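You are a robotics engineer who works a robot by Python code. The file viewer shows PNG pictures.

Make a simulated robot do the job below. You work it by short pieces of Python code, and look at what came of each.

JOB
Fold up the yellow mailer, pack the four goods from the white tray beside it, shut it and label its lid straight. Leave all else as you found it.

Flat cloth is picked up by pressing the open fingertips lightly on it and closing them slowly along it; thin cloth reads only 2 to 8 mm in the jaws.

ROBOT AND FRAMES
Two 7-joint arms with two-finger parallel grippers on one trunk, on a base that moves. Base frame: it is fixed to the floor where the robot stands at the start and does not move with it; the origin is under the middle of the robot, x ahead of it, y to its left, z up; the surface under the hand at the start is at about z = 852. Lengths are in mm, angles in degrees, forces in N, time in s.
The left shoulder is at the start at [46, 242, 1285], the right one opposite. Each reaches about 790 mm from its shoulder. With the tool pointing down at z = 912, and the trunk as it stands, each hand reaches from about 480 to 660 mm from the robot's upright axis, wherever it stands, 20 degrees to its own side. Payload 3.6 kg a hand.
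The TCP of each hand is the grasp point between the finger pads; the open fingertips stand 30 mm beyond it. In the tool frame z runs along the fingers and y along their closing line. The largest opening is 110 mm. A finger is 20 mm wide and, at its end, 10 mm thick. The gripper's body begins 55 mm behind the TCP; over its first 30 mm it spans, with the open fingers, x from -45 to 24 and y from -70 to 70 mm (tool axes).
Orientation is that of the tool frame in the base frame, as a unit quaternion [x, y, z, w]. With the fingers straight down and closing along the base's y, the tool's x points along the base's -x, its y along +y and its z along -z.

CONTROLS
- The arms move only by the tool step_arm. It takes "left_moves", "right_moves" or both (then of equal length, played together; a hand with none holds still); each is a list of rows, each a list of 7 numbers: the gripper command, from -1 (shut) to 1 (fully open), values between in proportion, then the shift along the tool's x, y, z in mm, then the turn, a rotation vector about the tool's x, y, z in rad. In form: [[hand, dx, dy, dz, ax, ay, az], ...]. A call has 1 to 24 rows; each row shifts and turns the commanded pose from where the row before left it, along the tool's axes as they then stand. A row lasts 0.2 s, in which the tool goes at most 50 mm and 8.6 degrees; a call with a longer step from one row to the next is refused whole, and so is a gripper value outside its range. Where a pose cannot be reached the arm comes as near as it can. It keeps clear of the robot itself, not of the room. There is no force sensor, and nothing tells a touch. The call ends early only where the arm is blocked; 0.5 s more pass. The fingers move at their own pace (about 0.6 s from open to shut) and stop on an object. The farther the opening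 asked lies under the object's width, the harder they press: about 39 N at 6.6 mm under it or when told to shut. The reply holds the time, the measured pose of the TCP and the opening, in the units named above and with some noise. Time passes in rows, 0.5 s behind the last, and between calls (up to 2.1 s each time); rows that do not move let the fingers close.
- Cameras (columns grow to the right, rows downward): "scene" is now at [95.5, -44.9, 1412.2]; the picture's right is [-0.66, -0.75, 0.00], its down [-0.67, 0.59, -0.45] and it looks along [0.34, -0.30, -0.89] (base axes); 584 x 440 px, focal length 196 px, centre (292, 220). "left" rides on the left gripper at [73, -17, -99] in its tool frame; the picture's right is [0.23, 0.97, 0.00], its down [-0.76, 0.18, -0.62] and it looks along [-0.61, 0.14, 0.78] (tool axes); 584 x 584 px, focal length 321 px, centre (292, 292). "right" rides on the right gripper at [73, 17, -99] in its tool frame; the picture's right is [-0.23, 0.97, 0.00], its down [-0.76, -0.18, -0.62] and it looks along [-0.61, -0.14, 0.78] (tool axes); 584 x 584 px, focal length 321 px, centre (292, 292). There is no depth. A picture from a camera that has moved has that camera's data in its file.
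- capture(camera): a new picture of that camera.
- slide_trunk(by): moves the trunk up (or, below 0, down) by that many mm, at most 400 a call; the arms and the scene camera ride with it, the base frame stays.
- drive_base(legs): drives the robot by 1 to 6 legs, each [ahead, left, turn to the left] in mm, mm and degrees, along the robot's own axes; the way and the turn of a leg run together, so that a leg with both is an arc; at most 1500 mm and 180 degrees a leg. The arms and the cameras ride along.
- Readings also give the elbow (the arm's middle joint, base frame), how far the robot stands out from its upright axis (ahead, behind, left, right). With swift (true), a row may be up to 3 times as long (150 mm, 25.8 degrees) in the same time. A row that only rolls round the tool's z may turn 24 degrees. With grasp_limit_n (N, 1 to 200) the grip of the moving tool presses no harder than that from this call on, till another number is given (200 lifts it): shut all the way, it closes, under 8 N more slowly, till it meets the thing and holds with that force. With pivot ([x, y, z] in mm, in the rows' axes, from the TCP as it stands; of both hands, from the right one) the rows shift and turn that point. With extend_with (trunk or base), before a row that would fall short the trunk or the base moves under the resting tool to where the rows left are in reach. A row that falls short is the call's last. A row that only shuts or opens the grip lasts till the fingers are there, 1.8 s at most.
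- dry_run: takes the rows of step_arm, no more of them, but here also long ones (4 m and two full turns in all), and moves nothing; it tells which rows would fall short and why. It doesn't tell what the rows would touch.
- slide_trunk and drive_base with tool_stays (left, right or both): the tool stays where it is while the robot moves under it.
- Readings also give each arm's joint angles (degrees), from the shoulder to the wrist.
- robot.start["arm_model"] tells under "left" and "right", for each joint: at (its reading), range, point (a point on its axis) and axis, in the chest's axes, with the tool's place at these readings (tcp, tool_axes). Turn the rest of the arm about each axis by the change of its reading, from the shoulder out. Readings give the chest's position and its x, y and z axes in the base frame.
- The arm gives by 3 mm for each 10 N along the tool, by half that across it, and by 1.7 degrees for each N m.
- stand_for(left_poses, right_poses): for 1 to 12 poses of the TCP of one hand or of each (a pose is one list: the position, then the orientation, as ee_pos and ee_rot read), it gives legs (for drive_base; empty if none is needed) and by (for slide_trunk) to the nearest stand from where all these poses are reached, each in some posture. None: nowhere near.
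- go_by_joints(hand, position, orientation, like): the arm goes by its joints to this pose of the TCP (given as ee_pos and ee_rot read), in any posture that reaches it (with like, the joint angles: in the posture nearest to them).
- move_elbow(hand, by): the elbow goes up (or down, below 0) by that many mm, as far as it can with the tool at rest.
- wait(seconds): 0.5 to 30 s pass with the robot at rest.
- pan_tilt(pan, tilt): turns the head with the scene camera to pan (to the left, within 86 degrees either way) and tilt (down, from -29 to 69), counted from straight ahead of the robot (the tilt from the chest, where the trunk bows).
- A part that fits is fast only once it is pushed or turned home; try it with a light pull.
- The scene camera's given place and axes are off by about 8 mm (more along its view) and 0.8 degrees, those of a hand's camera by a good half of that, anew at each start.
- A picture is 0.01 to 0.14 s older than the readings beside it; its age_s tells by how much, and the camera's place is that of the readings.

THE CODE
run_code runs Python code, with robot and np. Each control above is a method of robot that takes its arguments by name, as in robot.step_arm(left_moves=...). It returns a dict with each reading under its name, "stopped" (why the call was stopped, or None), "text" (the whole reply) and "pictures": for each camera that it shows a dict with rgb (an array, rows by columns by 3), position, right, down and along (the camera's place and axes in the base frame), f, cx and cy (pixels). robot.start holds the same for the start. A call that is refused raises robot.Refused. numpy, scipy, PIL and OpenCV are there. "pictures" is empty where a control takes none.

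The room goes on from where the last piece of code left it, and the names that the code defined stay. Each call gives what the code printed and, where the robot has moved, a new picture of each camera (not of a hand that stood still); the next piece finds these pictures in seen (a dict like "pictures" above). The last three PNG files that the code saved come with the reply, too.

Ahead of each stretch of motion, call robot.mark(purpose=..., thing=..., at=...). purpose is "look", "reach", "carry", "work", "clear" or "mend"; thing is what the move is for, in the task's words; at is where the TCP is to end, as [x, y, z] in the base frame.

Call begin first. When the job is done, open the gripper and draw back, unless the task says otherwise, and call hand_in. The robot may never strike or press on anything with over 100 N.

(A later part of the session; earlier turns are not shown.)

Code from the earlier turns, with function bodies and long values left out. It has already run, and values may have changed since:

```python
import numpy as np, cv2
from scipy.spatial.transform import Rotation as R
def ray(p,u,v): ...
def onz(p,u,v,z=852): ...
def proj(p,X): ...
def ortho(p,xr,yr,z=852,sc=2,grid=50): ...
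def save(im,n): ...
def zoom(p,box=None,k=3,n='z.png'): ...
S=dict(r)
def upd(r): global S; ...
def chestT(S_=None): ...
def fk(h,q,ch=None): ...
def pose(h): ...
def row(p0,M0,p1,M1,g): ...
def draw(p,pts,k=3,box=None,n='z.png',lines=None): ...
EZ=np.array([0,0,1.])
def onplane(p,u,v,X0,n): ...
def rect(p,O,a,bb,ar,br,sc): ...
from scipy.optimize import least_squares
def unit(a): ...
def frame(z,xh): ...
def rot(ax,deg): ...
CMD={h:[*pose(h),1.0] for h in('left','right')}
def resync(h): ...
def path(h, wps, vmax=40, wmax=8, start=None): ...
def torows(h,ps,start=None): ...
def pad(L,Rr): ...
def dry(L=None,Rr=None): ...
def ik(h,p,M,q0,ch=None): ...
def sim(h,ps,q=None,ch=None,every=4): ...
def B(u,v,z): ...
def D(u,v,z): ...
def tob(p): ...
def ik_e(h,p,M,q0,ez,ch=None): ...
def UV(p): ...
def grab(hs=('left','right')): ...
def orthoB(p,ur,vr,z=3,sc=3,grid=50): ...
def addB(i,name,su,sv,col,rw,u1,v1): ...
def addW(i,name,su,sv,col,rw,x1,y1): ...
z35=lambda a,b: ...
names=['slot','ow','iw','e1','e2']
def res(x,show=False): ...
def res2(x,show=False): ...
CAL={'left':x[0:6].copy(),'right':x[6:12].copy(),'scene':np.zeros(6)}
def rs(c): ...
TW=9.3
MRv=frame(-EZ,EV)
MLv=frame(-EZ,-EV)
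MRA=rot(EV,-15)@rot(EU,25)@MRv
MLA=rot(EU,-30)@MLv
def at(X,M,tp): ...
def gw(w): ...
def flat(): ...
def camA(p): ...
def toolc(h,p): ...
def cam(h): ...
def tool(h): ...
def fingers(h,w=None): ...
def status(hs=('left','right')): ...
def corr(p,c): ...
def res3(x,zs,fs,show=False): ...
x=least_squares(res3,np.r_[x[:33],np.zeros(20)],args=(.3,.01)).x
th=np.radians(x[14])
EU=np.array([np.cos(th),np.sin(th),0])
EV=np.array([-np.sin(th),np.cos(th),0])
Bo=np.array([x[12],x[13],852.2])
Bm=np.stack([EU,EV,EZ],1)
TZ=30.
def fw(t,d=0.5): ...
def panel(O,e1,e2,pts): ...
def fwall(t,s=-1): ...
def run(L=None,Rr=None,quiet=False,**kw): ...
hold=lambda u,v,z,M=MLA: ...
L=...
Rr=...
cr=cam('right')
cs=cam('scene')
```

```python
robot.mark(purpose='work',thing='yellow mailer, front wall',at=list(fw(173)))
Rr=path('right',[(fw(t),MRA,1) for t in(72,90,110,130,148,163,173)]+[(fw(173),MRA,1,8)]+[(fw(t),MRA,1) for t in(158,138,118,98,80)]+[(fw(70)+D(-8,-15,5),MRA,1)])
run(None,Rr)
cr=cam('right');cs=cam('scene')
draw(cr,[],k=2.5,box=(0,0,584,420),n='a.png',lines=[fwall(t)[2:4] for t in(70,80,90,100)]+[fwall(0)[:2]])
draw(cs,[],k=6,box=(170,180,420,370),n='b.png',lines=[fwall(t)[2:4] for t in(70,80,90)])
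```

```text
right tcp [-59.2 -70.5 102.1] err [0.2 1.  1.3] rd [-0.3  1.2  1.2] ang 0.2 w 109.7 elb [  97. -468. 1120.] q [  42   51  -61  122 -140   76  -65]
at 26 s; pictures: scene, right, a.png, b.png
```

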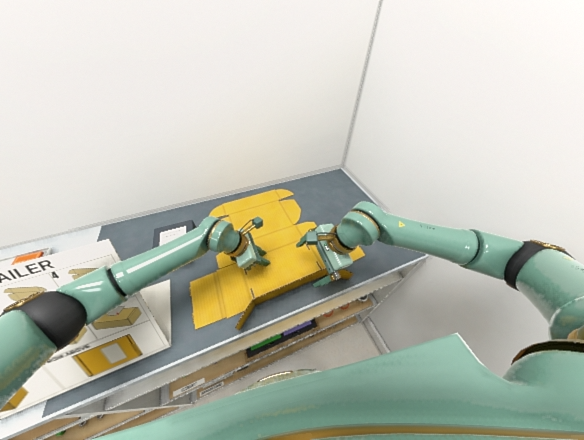

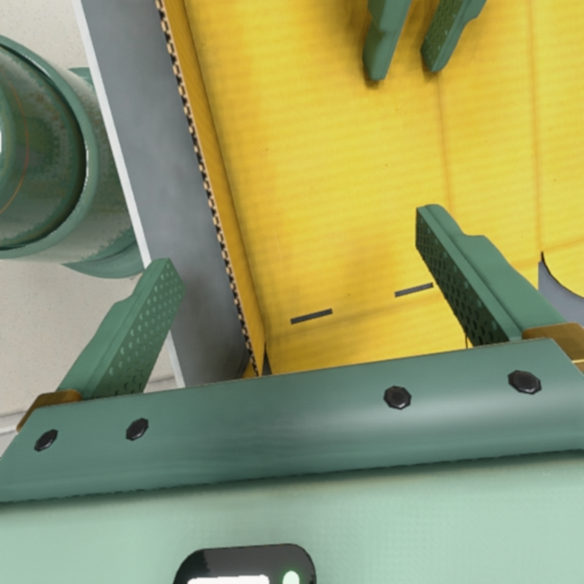

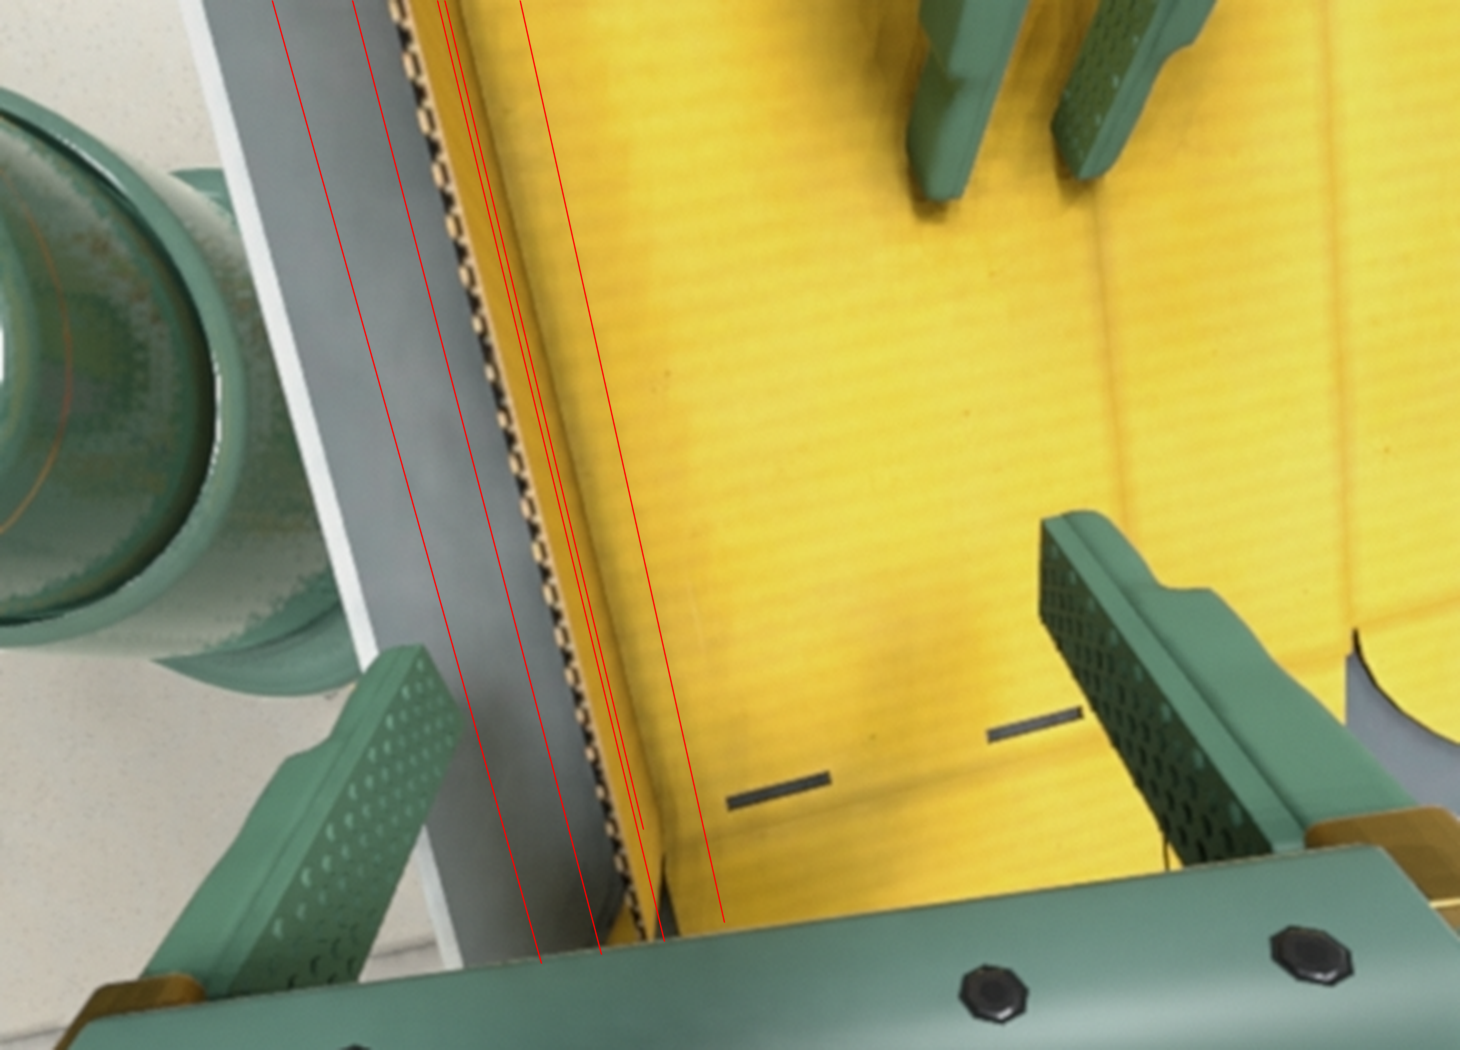

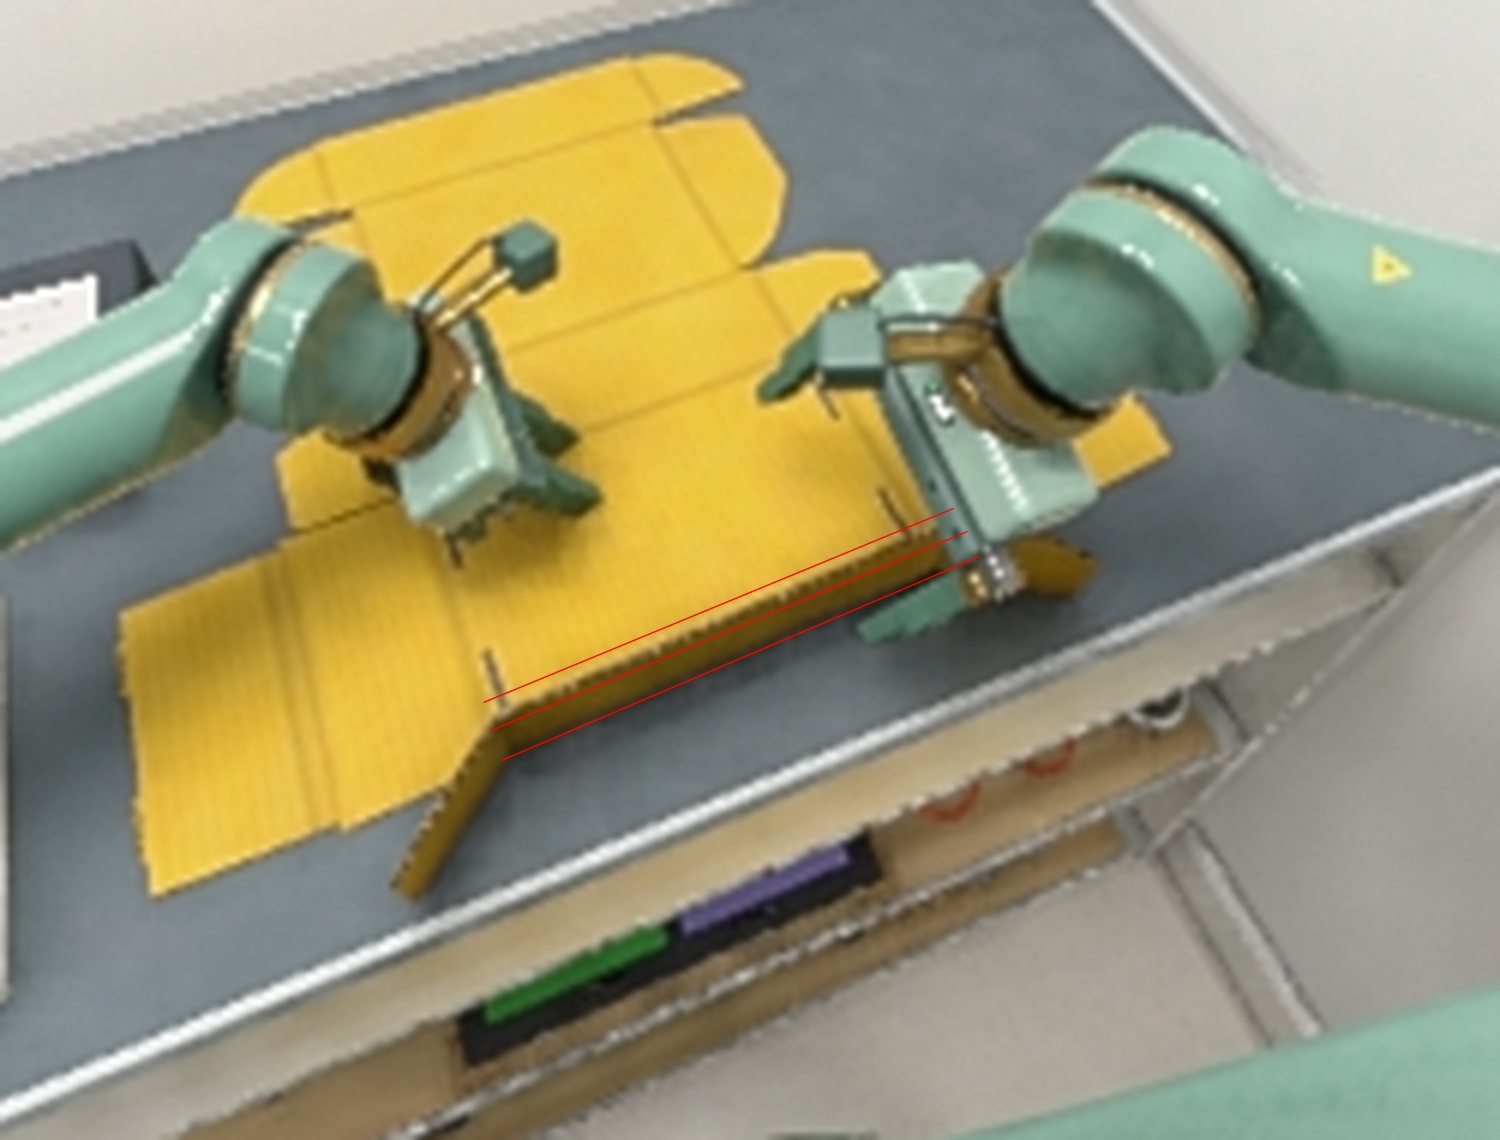

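```python
rad=np.radians
EAR=[(0,2.5),(67,2.5),(71.6,7),(71.6,54.6),(47,67.3),(0,71)]
DUST=[(0,2),(15,6),(30,17),(45,37),(63,68),(63,128),(55,138),(0,146)]
LOCK=[(0,2),(65,7),(64,20),(55,42),(40,58),(20,69),(0,72)]
ST=dict(F=84,Bk=0,eFL=-40,eFR=-40,eBL=0,eBR=0,aL=0,bL=0,aR=0,bR=0,lid=0,dL=0,dR=0,ff=0,kL=0,kR=0)
def wframe(s,t):
    return B(s*76.4,0,1),D(s*np.cos(rad(t)),0,np.sin(rad(t))),D(-s*np.sin(rad(t)),0,np.cos(rad(t)))
def sdir(sv,t): return D(0,sv*np.cos(rad(t)),np.sin(rad(t)))
def model(st=None,**kw):
    st=dict(st or ST);st.update(kw);P={}
    P['base']=panel(B(0,0,1.6),EU,EV,[(-76.4,-121.3),(76.4,-121.3),(76.4,121.3),(-76.4,121.3)])
    for s,n,k,H in((-1,'F','F',72),(1,'B','Bk',73.5)):
        O,r_,n_=wframe(s,st[k]);P[n]=panel(O,EV,r_,[(-115.3,0),(115.3,0),(115.3,H),(-115.3,H)])
        for sv,m in((1,'L'),(-1,'R')):
            f=rad(st['e'+n+m]);P['e'+n+m]=panel(O+sv*115.3*EV,sv*EV*np.cos(f)+n_*np.sin(f),r_,EAR)
    for sv,m in((1,'L'),(-1,'R')):
        a,b=st['a'+m],st['b'+m];O=B(0,sv*121.3,1);P['o'+m]=panel(O,EU,sdir(sv,a),[(-77.7,0),(77.7,0),(77.7,73.7),(-77.7,73.7)])
        O=O+73.7*sdir(sv,a)+10*sdir(sv,a+b/2);P['i'+m]=panel(O,EU,sdir(sv,a+b),[(-74,0),(74,0),(70.5,70.2),(-70.5,70.2)])
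        for su in(-1,1):P['s%d%s'%(su,m)]=[B(su*25,sv*111.5,1.6),B(su*56,sv*111.5,1.6)]
    O,r_,n_=wframe(1,st['Bk']);O=O+73.5*r_;_,r_,n_=wframe(1,st['Bk']+st['lid'])
    P['lid']=panel(O,EV,r_,[(-107.5,0),(107.5,0),(107.5,154),(-107.5,154)])
    for sv,m in((1,'L'),(-1,'R')):
        f=rad(st['d'+m]);P['d'+m]=panel(O+sv*107.5*EV,sv*EV*np.cos(f)+n_*np.sin(f),r_,DUST)
    O=O+154*r_;_,r_,n_=wframe(1,st['Bk']+st['lid']+st['ff'])
    P['ff']=panel(O,EV,r_,[(-118.5,0),(118.5,0),(118.5,72),(-118.5,72)])
    for sv,m in((1,'L'),(-1,'R')):
        f=rad(st['k'+m]);P['k'+m]=panel(O+sv*118.5*EV,sv*EV*np.cos(f)+n_*np.sin(f),r_,LOCK)
    return P
def show(h,n,keys=None,k=None,box=None,extra=[],**kw):
    P=model(**kw);c=cam(h)
    draw(c,[],k=k or(6 if h=='scene' else 2.5),box=box or((170,170,420,370) if h=='scene' else(0,0,584,420)),n=n,lines=[P[q] for q in (P if keys is None else keys)]+extra)
show('scene','a.png')
```

```text
at 26 s; pictures: a.png
```

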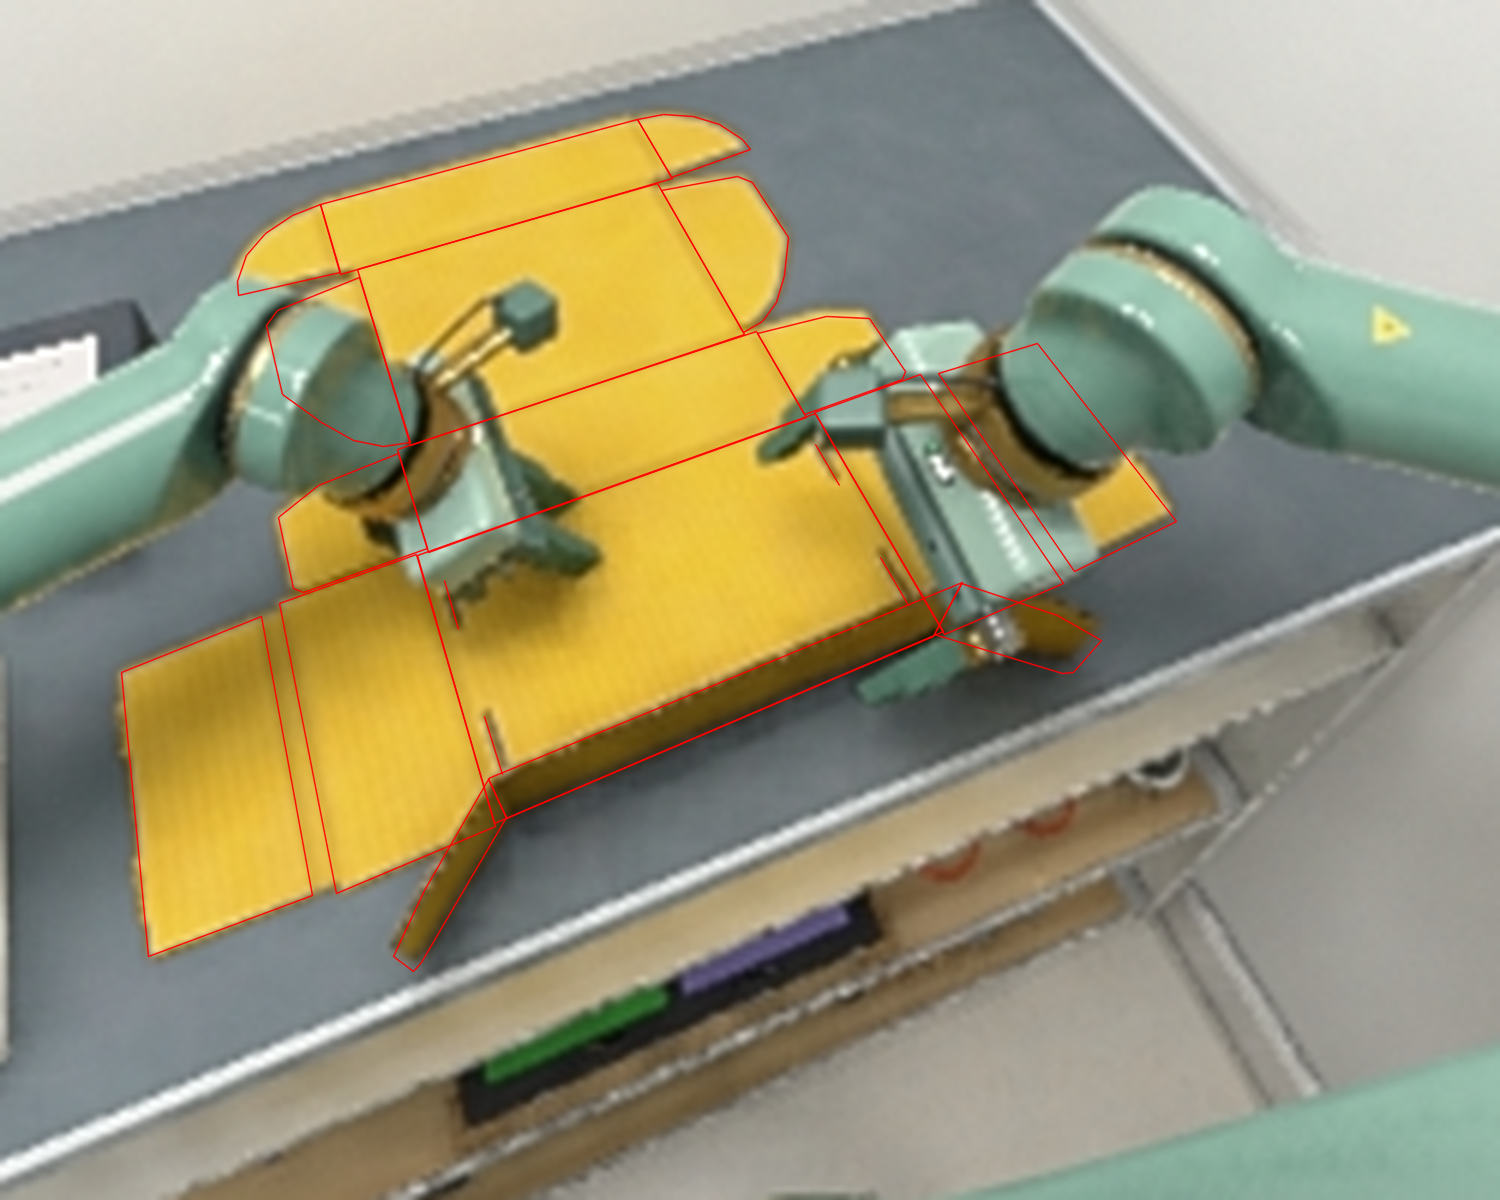

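```python
def fitpose(h,init=True,zb=1.6):
    # fit the blank's place from the dark slots seen by a hand camera
    c=cam(h);im=orthoB(c,(-75,75),(-130,130),z=zb,sc=4,grid=0).astype(float);out=[]
    for su in(-1,1):
        for sv in(-1,1):
            r0,c0=int((75-su*40.4)*4),int((130-sv*111.5)*4);w=im[max(r0-100,0):r0+100,max(c0-40,0):c0+40]
            m=((w[...,0]-w[...,2])<45).astype(np.uint8);n,lab,stt,cen=cv2.connectedComponentsWithStats(m)
            for i in range(1,n):
                if 110<stt[i,3]<140 and stt[i,2]<30: out.append((su,sv,75-(cen[i][1]+max(r0-100,0))/4-su*40.4,130-(cen[i][0]+max(c0-40,0))/4-sv*111.5))
    print(h,[(a,b,round(c_,1),round(d,1)) for a,b,c_,d in out]);return out
fitpose('right')
def earpeg(sv,f,M,w,far,t=84,rho=50,h=45):
    O,r_,n_=wframe(-1,t);a=sv*EV;f=rad(f)
    c=O+115.3*a+h*r_+rho*(a*np.cos(f)+n_*np.sin(f))+(a*np.sin(f)-n_*np.cos(f))*(9.3*abs(np.sin(f))+5.5*abs(np.cos(f))+1.5)
    return (at(c,M,(0,far*(w/2+5),TZ)),M,gw(w))
MRE=rot(EV,-6)@rot(EU,15)@MRv
O,r_,n_=wframe(-1,84)
pinch=at(O-(115.3-38)*EV+42*r_+1*n_,MRE,(0,0,TZ))
wp=[(CMD['right'][0]+D(-5,-12,24),rot(EV,-12)@rot(EU,22)@MRv,gw(80)),(earpeg(-1,-46,MRE,20,1,h=86)[0],MRE,gw(20),3),earpeg(-1,-46,MRE,20,1)+(2,)]
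wp+=[earpeg(-1,f,MRE,w,1) for f,w in((-25,20),(0,25),(22,40),(45,55),(68,68),(90,68),(112,68),(135,68))]
wp+=[(pinch,MRE,gw(60)),(pinch,MRE,-1,2)]
Rr=path('right',wp);sim('right',Rr)
if dry(None,Rr):
    robot.mark(purpose='work',thing='yellow mailer, front right ear',at=list(pinch))
    run(None,Rr,grasp_limit_n=20)
show('scene','a.png',keys=['base','F']);show('right','b.png',keys=['base','F'])
```

```text
right [(-1, -1, np.float64(4.4), np.float64(-2.3)), (1, -1, np.float64(4.0), np.float64(-1.3))]
right 3 [  40.   69.  -62.  134. -138.   82.  -65.] e 0.0 elbow [  35. -511. 1184.] wrist [ 235. -306. 1144.]
right 7 [  40.   65.  -63.  121. -135.   79.  -73.] e 0.0 elbow [  49. -502. 1167.] wrist [ 274. -330. 1107.]
right 11 [  45.   55.  -65.  117. -139.   85.  -71.] e 0.0 elbow [  93. -479. 1143.] wrist [ 310. -291. 1110.]
right 15 [  45.   49.  -68.  120. -146.   88.  -63.] e 0.0 elbow [ 111. -461. 1124.] wrist [ 300. -242. 1106.]
right 16 [  45.   49.  -68.  120. -146.   88.  -63.] e 0.0 elbow [ 111. -461. 1124.] wrist [ 300. -242. 1106.]
dry 17 every row is in reach
EXTRA {'stopped in row 8 (right hand)': 'the arm was blocked; the commanded pose is now the measured one'}
STOPPED stopped in row 8 (right hand): the arm was blocked; the commanded pose is now the measured one clock: 28.2
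left_ee_pos: [430.9, -158.7, 886.0]
left_ee_rot: [-0.601, 0.757, -0.162, -0.201]
left_grip_width: 29.5
left_joint angles: [55.1, 21.5, -76.9, 83.7, -131.8, 64.9, -41.1]
left_elbow: [401.0, 214.4, 1100.0]
right_ee_pos: [197.0, -311.2, 943.2]
right_ee_rot: [0.766, 0.625, 0.152, -0.018]
right_grip_width: 75.4
right_joint angles: [37.4, 68.7, -63.3, 132.2, -140.9, 77.0, -64.0]
right_elbow: [-82.0, -503.6, 1178.3]
right joints allow a turn about the tool's z of: [270.0, -110.0]
trunk travel left (down, up): [-401.0, 362.0]
robot x, y, heading: [7.2, 27.5, -24.1]
stands out: [518.0, 305.0, 400.0, 593.0]
chest position: [30.1, 17.6, 1286.2]
chest axes: [[0.9116, -0.4045, -0.0727], [0.4056, 0.9141, 0.0], [0.0664, -0.0295, 0.9974]]
head pan, tilt: [-13.0, 48.0]
stopped in row 8 (right hand): the arm was blocked; the commanded pose is now the measured one
left tcp [53.9 52.2 33.8] err [1.9 0.2 6.2] rd [ 1.7 -1.   6.2] ang 0.2 w 29.5 elb [ 342.  300. 1100.] q [  55   22  -77   84 -132   65  -41]
right tcp [-140.8 -152.2   90.1] err [-57.9 -67.2  18.4] rd [-56.6 -65.7  19.3] ang 3.4 w 75.4 elb [  35. -509. 1178.] q [  37   69  -63  132 -141   77  -64]
Traceback (most recent call last):
  File "code31", line 26, in <module>
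    run(None,Rr,grasp_limit_n=20)
    ~~~^^^^^^^^^^^^^^^^^^^^^^^^^^
  File "code28", line 14, in run
    print('STOPPED',r['stopped'],r['text']);status();raise RuntimeError('stopped')
                                                     ^^^^^^^^^^^^^^^^^^^^^^^^^^^^^
RuntimeError: stopped
at 28 s; pictures: scene, right
```

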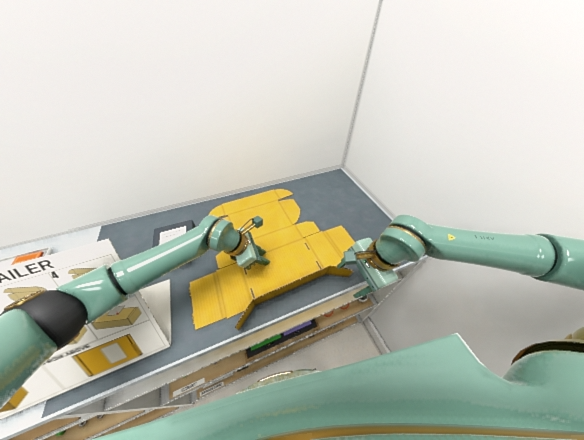

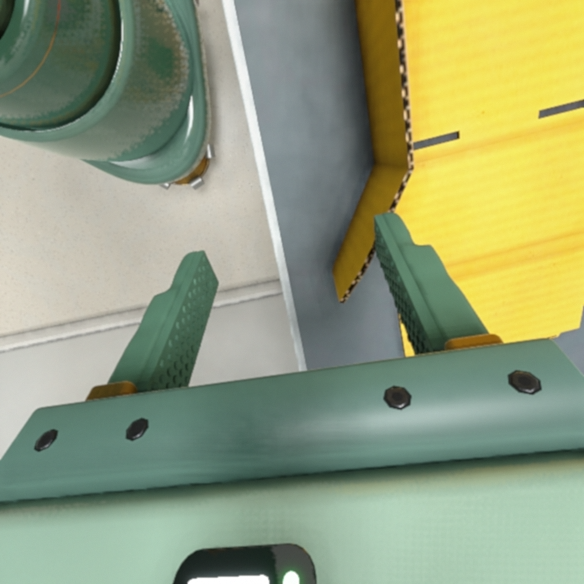

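```python
def resync(h):
    p,M=tool(h);CMD[h][0]=p;CMD[h][1]=M
resync('right');status()
save(orthoB(cam('right'),(-200,120),(-300,0),z=1.6,sc=4,grid=10),'c.png')
show('right','a.png',extra=fingers('right'),eFR=-33);show('left','b.png',eFR=-33)
```

```text
left tcp [53.8 52.2 33.8] err [1.8 0.3 6.2] rd [ 1.7 -1.   6.2] ang 0.2 w 29.5 elb [ 342.  300. 1100.] q [  55   22  -77   84 -132   65  -41]
right tcp [-140.8 -152.2   90.1] err [0. 0. 0.] rd [1.3 1.5 0.9] ang 0.0 w 75.4 elb [  35. -509. 1178.] q [  37   69  -63  132 -141   77  -64]
at 28 s; pictures: c.png, a.png, b.png
```

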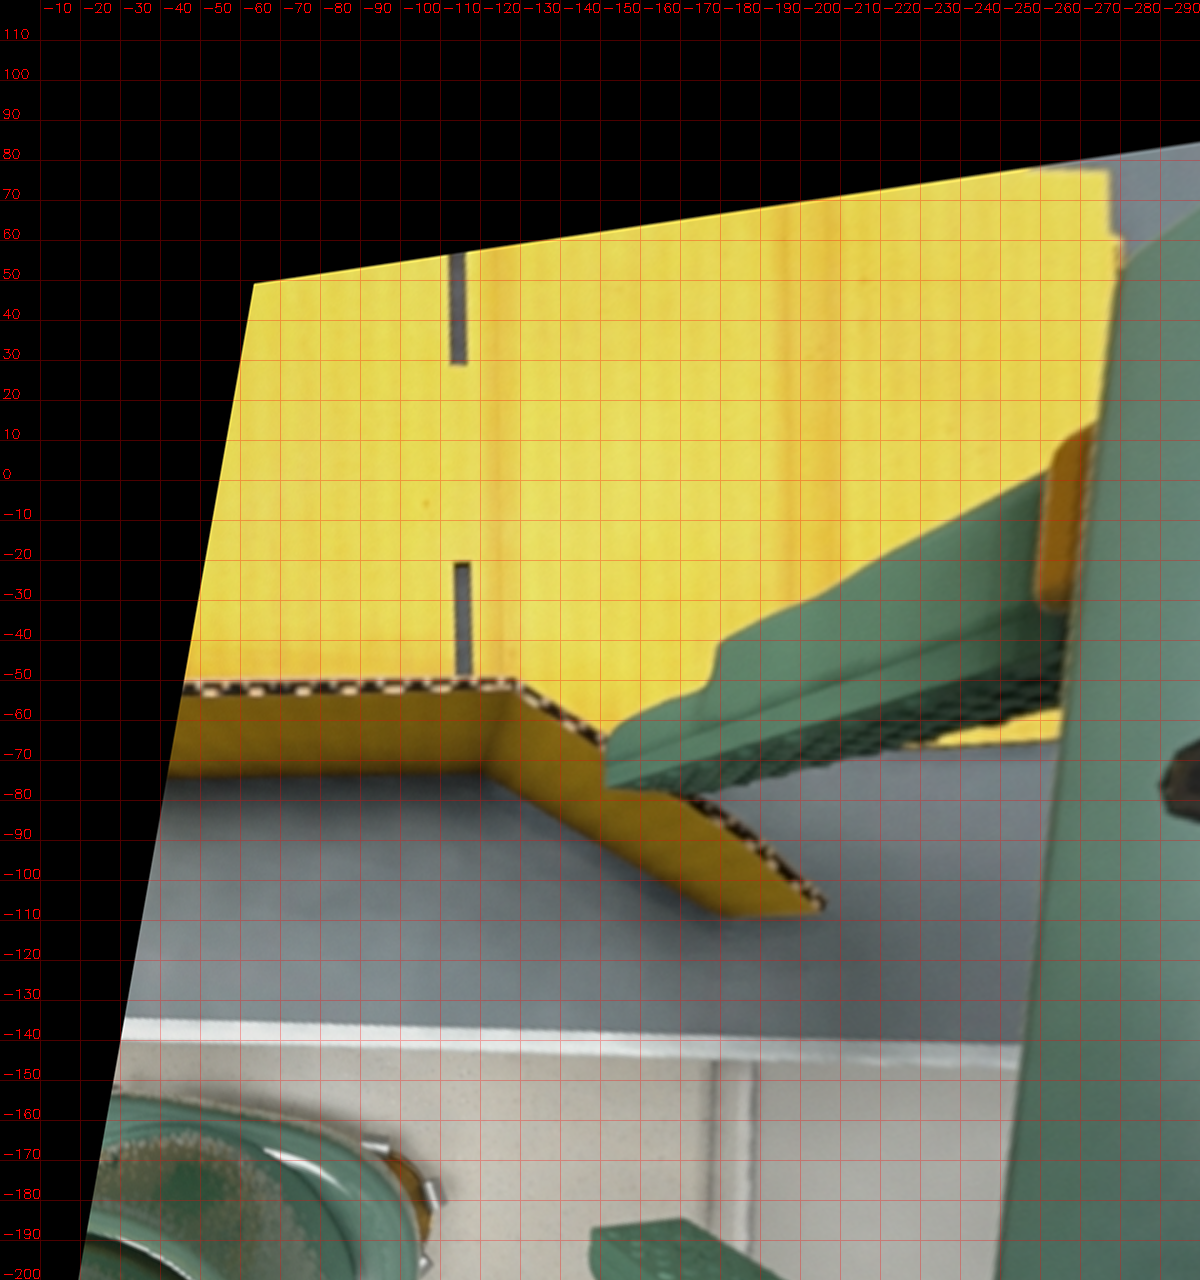

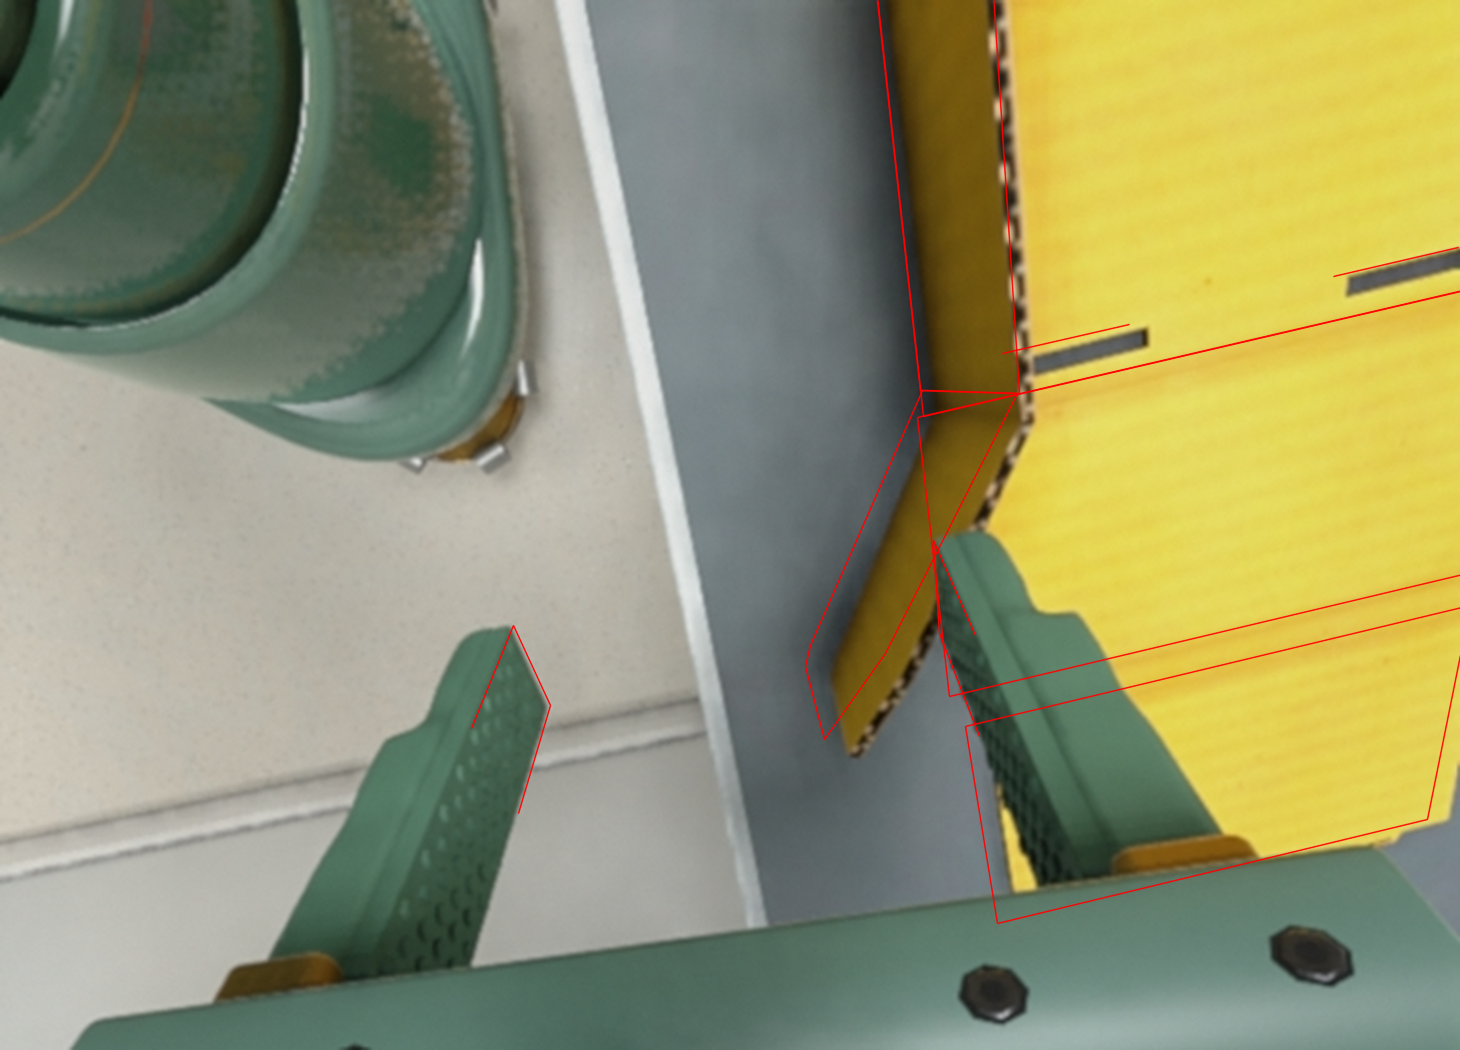

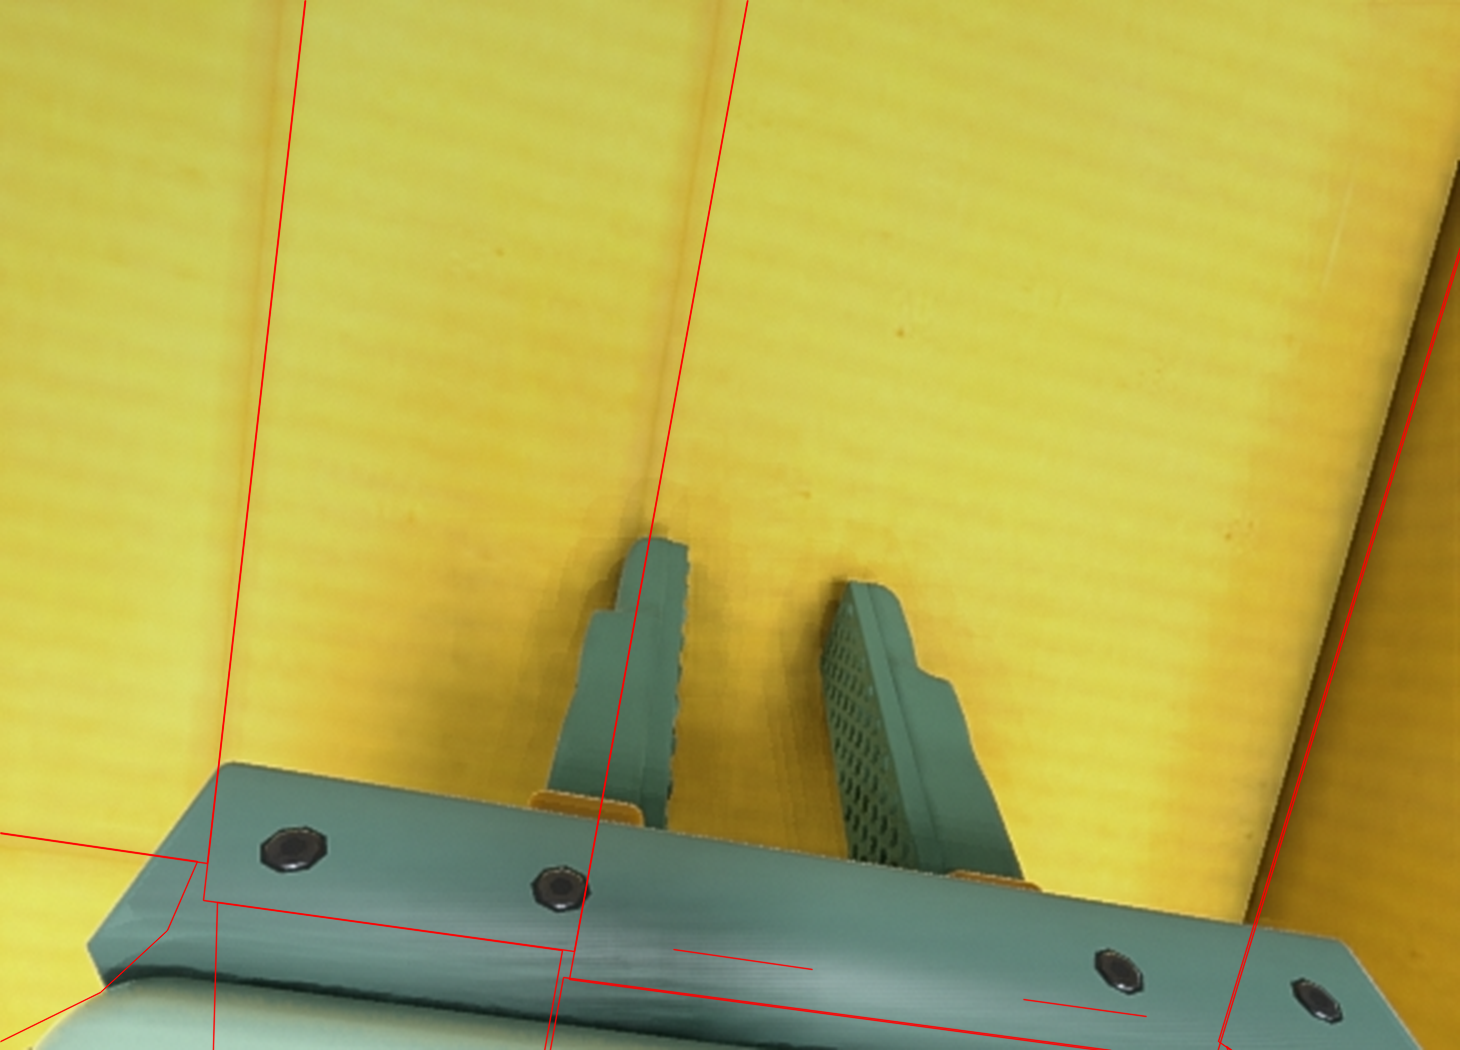

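```python
def reframe(mod,ob):
    global Bo,Bm,EU,EV
    mod=np.array(mod,float);ob=np.array(ob,float);a=mod-mod.mean(0);b=ob-ob.mean(0)
    t=np.arctan2((a[:,0]*b[:,1]-a[:,1]*b[:,0]).sum(),(a*b).sum());Q=np.array([[np.cos(t),-np.sin(t)],[np.sin(t),np.cos(t)]])
    d=ob.mean(0)-Q@mod.mean(0);print('shift',d.round(1),'turn',np.degrees(t).round(2),'res',(mod@Q.T+d-ob).round(1).tolist())
    shiftframe(d[0],d[1],np.degrees(t))
def shiftframe(du,dv,dt):
    global Bo,Bm,EU,EV,MRv,MLv
    Bo=B(du,dv,0);Bm=rot(EZ,dt)@Bm;EU,EV=Bm[:,0].copy(),Bm[:,1].copy();MRv=frame(-EZ,EV);MLv=frame(-EZ,-EV)
TU,TV=EU.copy(),EV.copy()
def UV(p): return np.array([p@TU,p@TV,p[2]]).round(0)
reframe([(24.9,-111.5),(-24.9,-111.5),(70.5,-275.2),(76.4,0)],[(29,-114.4),(-20.6,-115.4),(77.6,-277.2),(78.9,-2)])
MRE=rot(EV,-6)@rot(EU,15)@MRv
robot.mark(purpose='mend',thing='yellow mailer, front right ear',at=list(earpeg(-1,-48,MRE,20,1)[0]))
run(None,path('right',[(CMD['right'][0]+D(0,0,14),None,gw(20)),(earpeg(-1,-48,MRE,20,1,h=82)[0],MRE,gw(20),3)]),grasp_limit_n=200)
if abs(S['right_grip_width']-20)<4:
    run(None,path('right',[earpeg(-1,-48,MRE,20,1)+(2,)]))
show('right','a.png',extra=fingers('right'),eFR=-33)
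```

```text
shift [ 2.4 -3.3] turn 0.98 res [[0.2, -0.0], [-0.0, 0.1], [-0.0, -0.1], [-0.1, -0.0]]
right tcp [-146.9 -146.1  103.2] err [ 1.   1.4 -1.8] rd [ 0.4  0.5 -2. ] ang 1.3 w 20.0 elb [  39. -511. 1184.] q [  41   68  -63  132 -136   83  -68]
right tcp [-143.4 -145.3   65.6] err [ 0.7  2.2 -2.7] rd [ 0.   0.8 -1.4] ang 1.2 w 20.0 elb [  43. -502. 1163.] q [  38   66  -65  127 -138   79  -68]
at 30 s; pictures: scene, right, a.png
```

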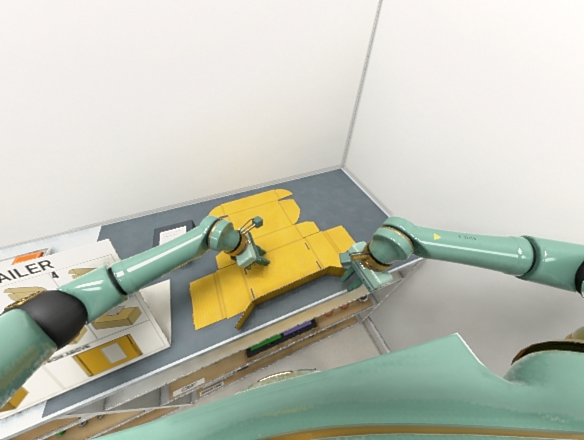

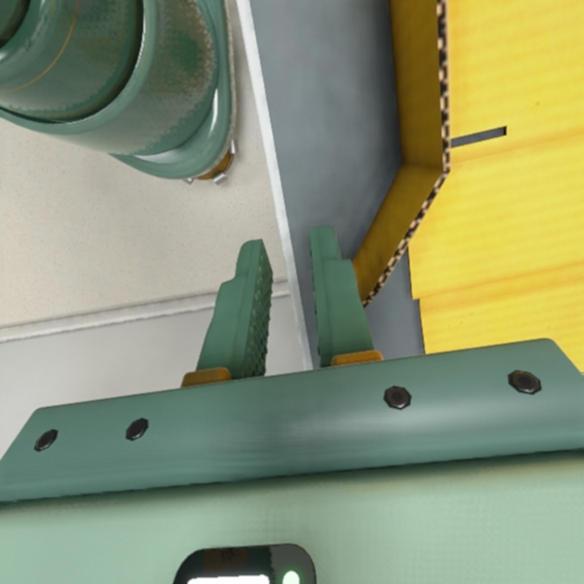

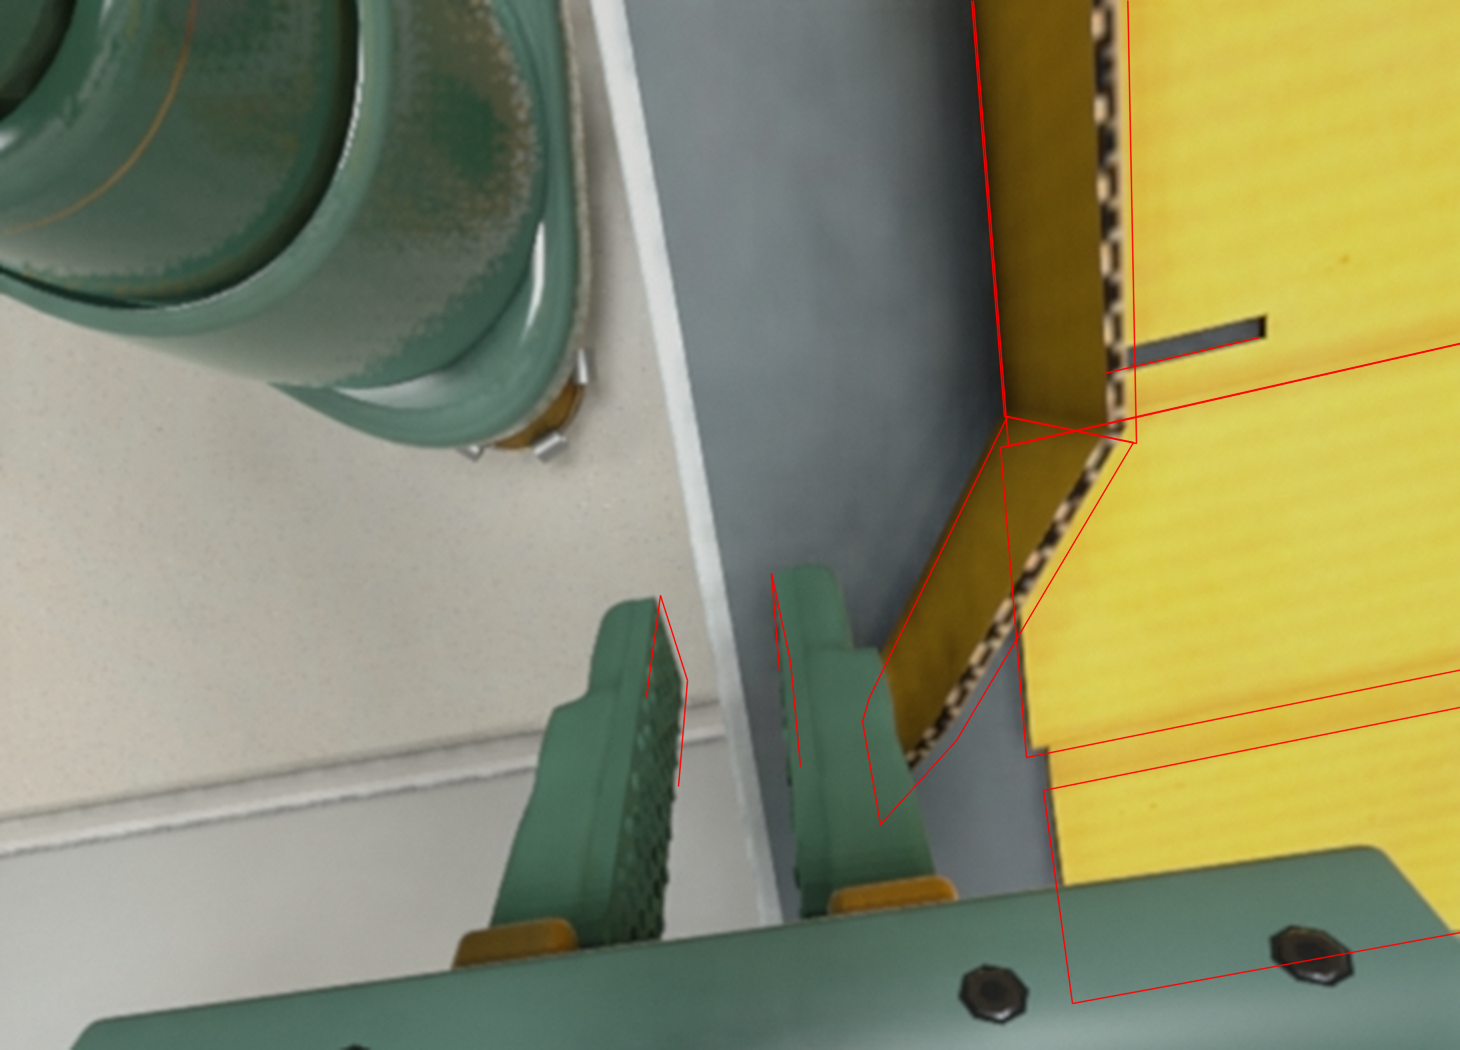

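```python
def sync(h,g=1.0):
    p,M=tool(h);p2,M2=pose(h);p=0.65*p+0.35*p2
    CMD[h][0]=CMD[h][0]+g*(p-CMD[h][0]);CMD[h][1]=R.from_rotvec(g*R.from_matrix(M@CMD[h][1].T).as_rotvec()).as_matrix()@CMD[h][1]
sync('right')
ST['F']=82
O,r_,n_=wframe(-1,82)
pinch=at(O-(115.3-38)*EV+42*r_+1*n_,MRE,(0,0,TZ))
wp=[earpeg(-1,f,MRE,68,1,t=82)+(n,) for f,n in((-15,2),(8,1),(30,1),(52,1),(74,1),(95,1),(116,1),(135,1))]
wp+=[(pinch,MRE,gw(60)),(pinch,MRE,gw(7),3)]
Rr=path('right',wp)
robot.mark(purpose='work',thing='yellow mailer, front right ear',at=list(pinch))
run(None,Rr)
show('scene','a.png',keys=['base','F']);show('right','b.png',keys=['base','F'])
```

```text
right tcp [-83.8 -83.7  72.3] err [0.5 1.4 0.8] rd [0.3 0.4 0.1] ang 0.4 w 8.9 elb [ 111. -464. 1126.] q [  46   50  -69  120 -145   88  -65]
at 34 s; pictures: scene, right, a.png, b.png
```

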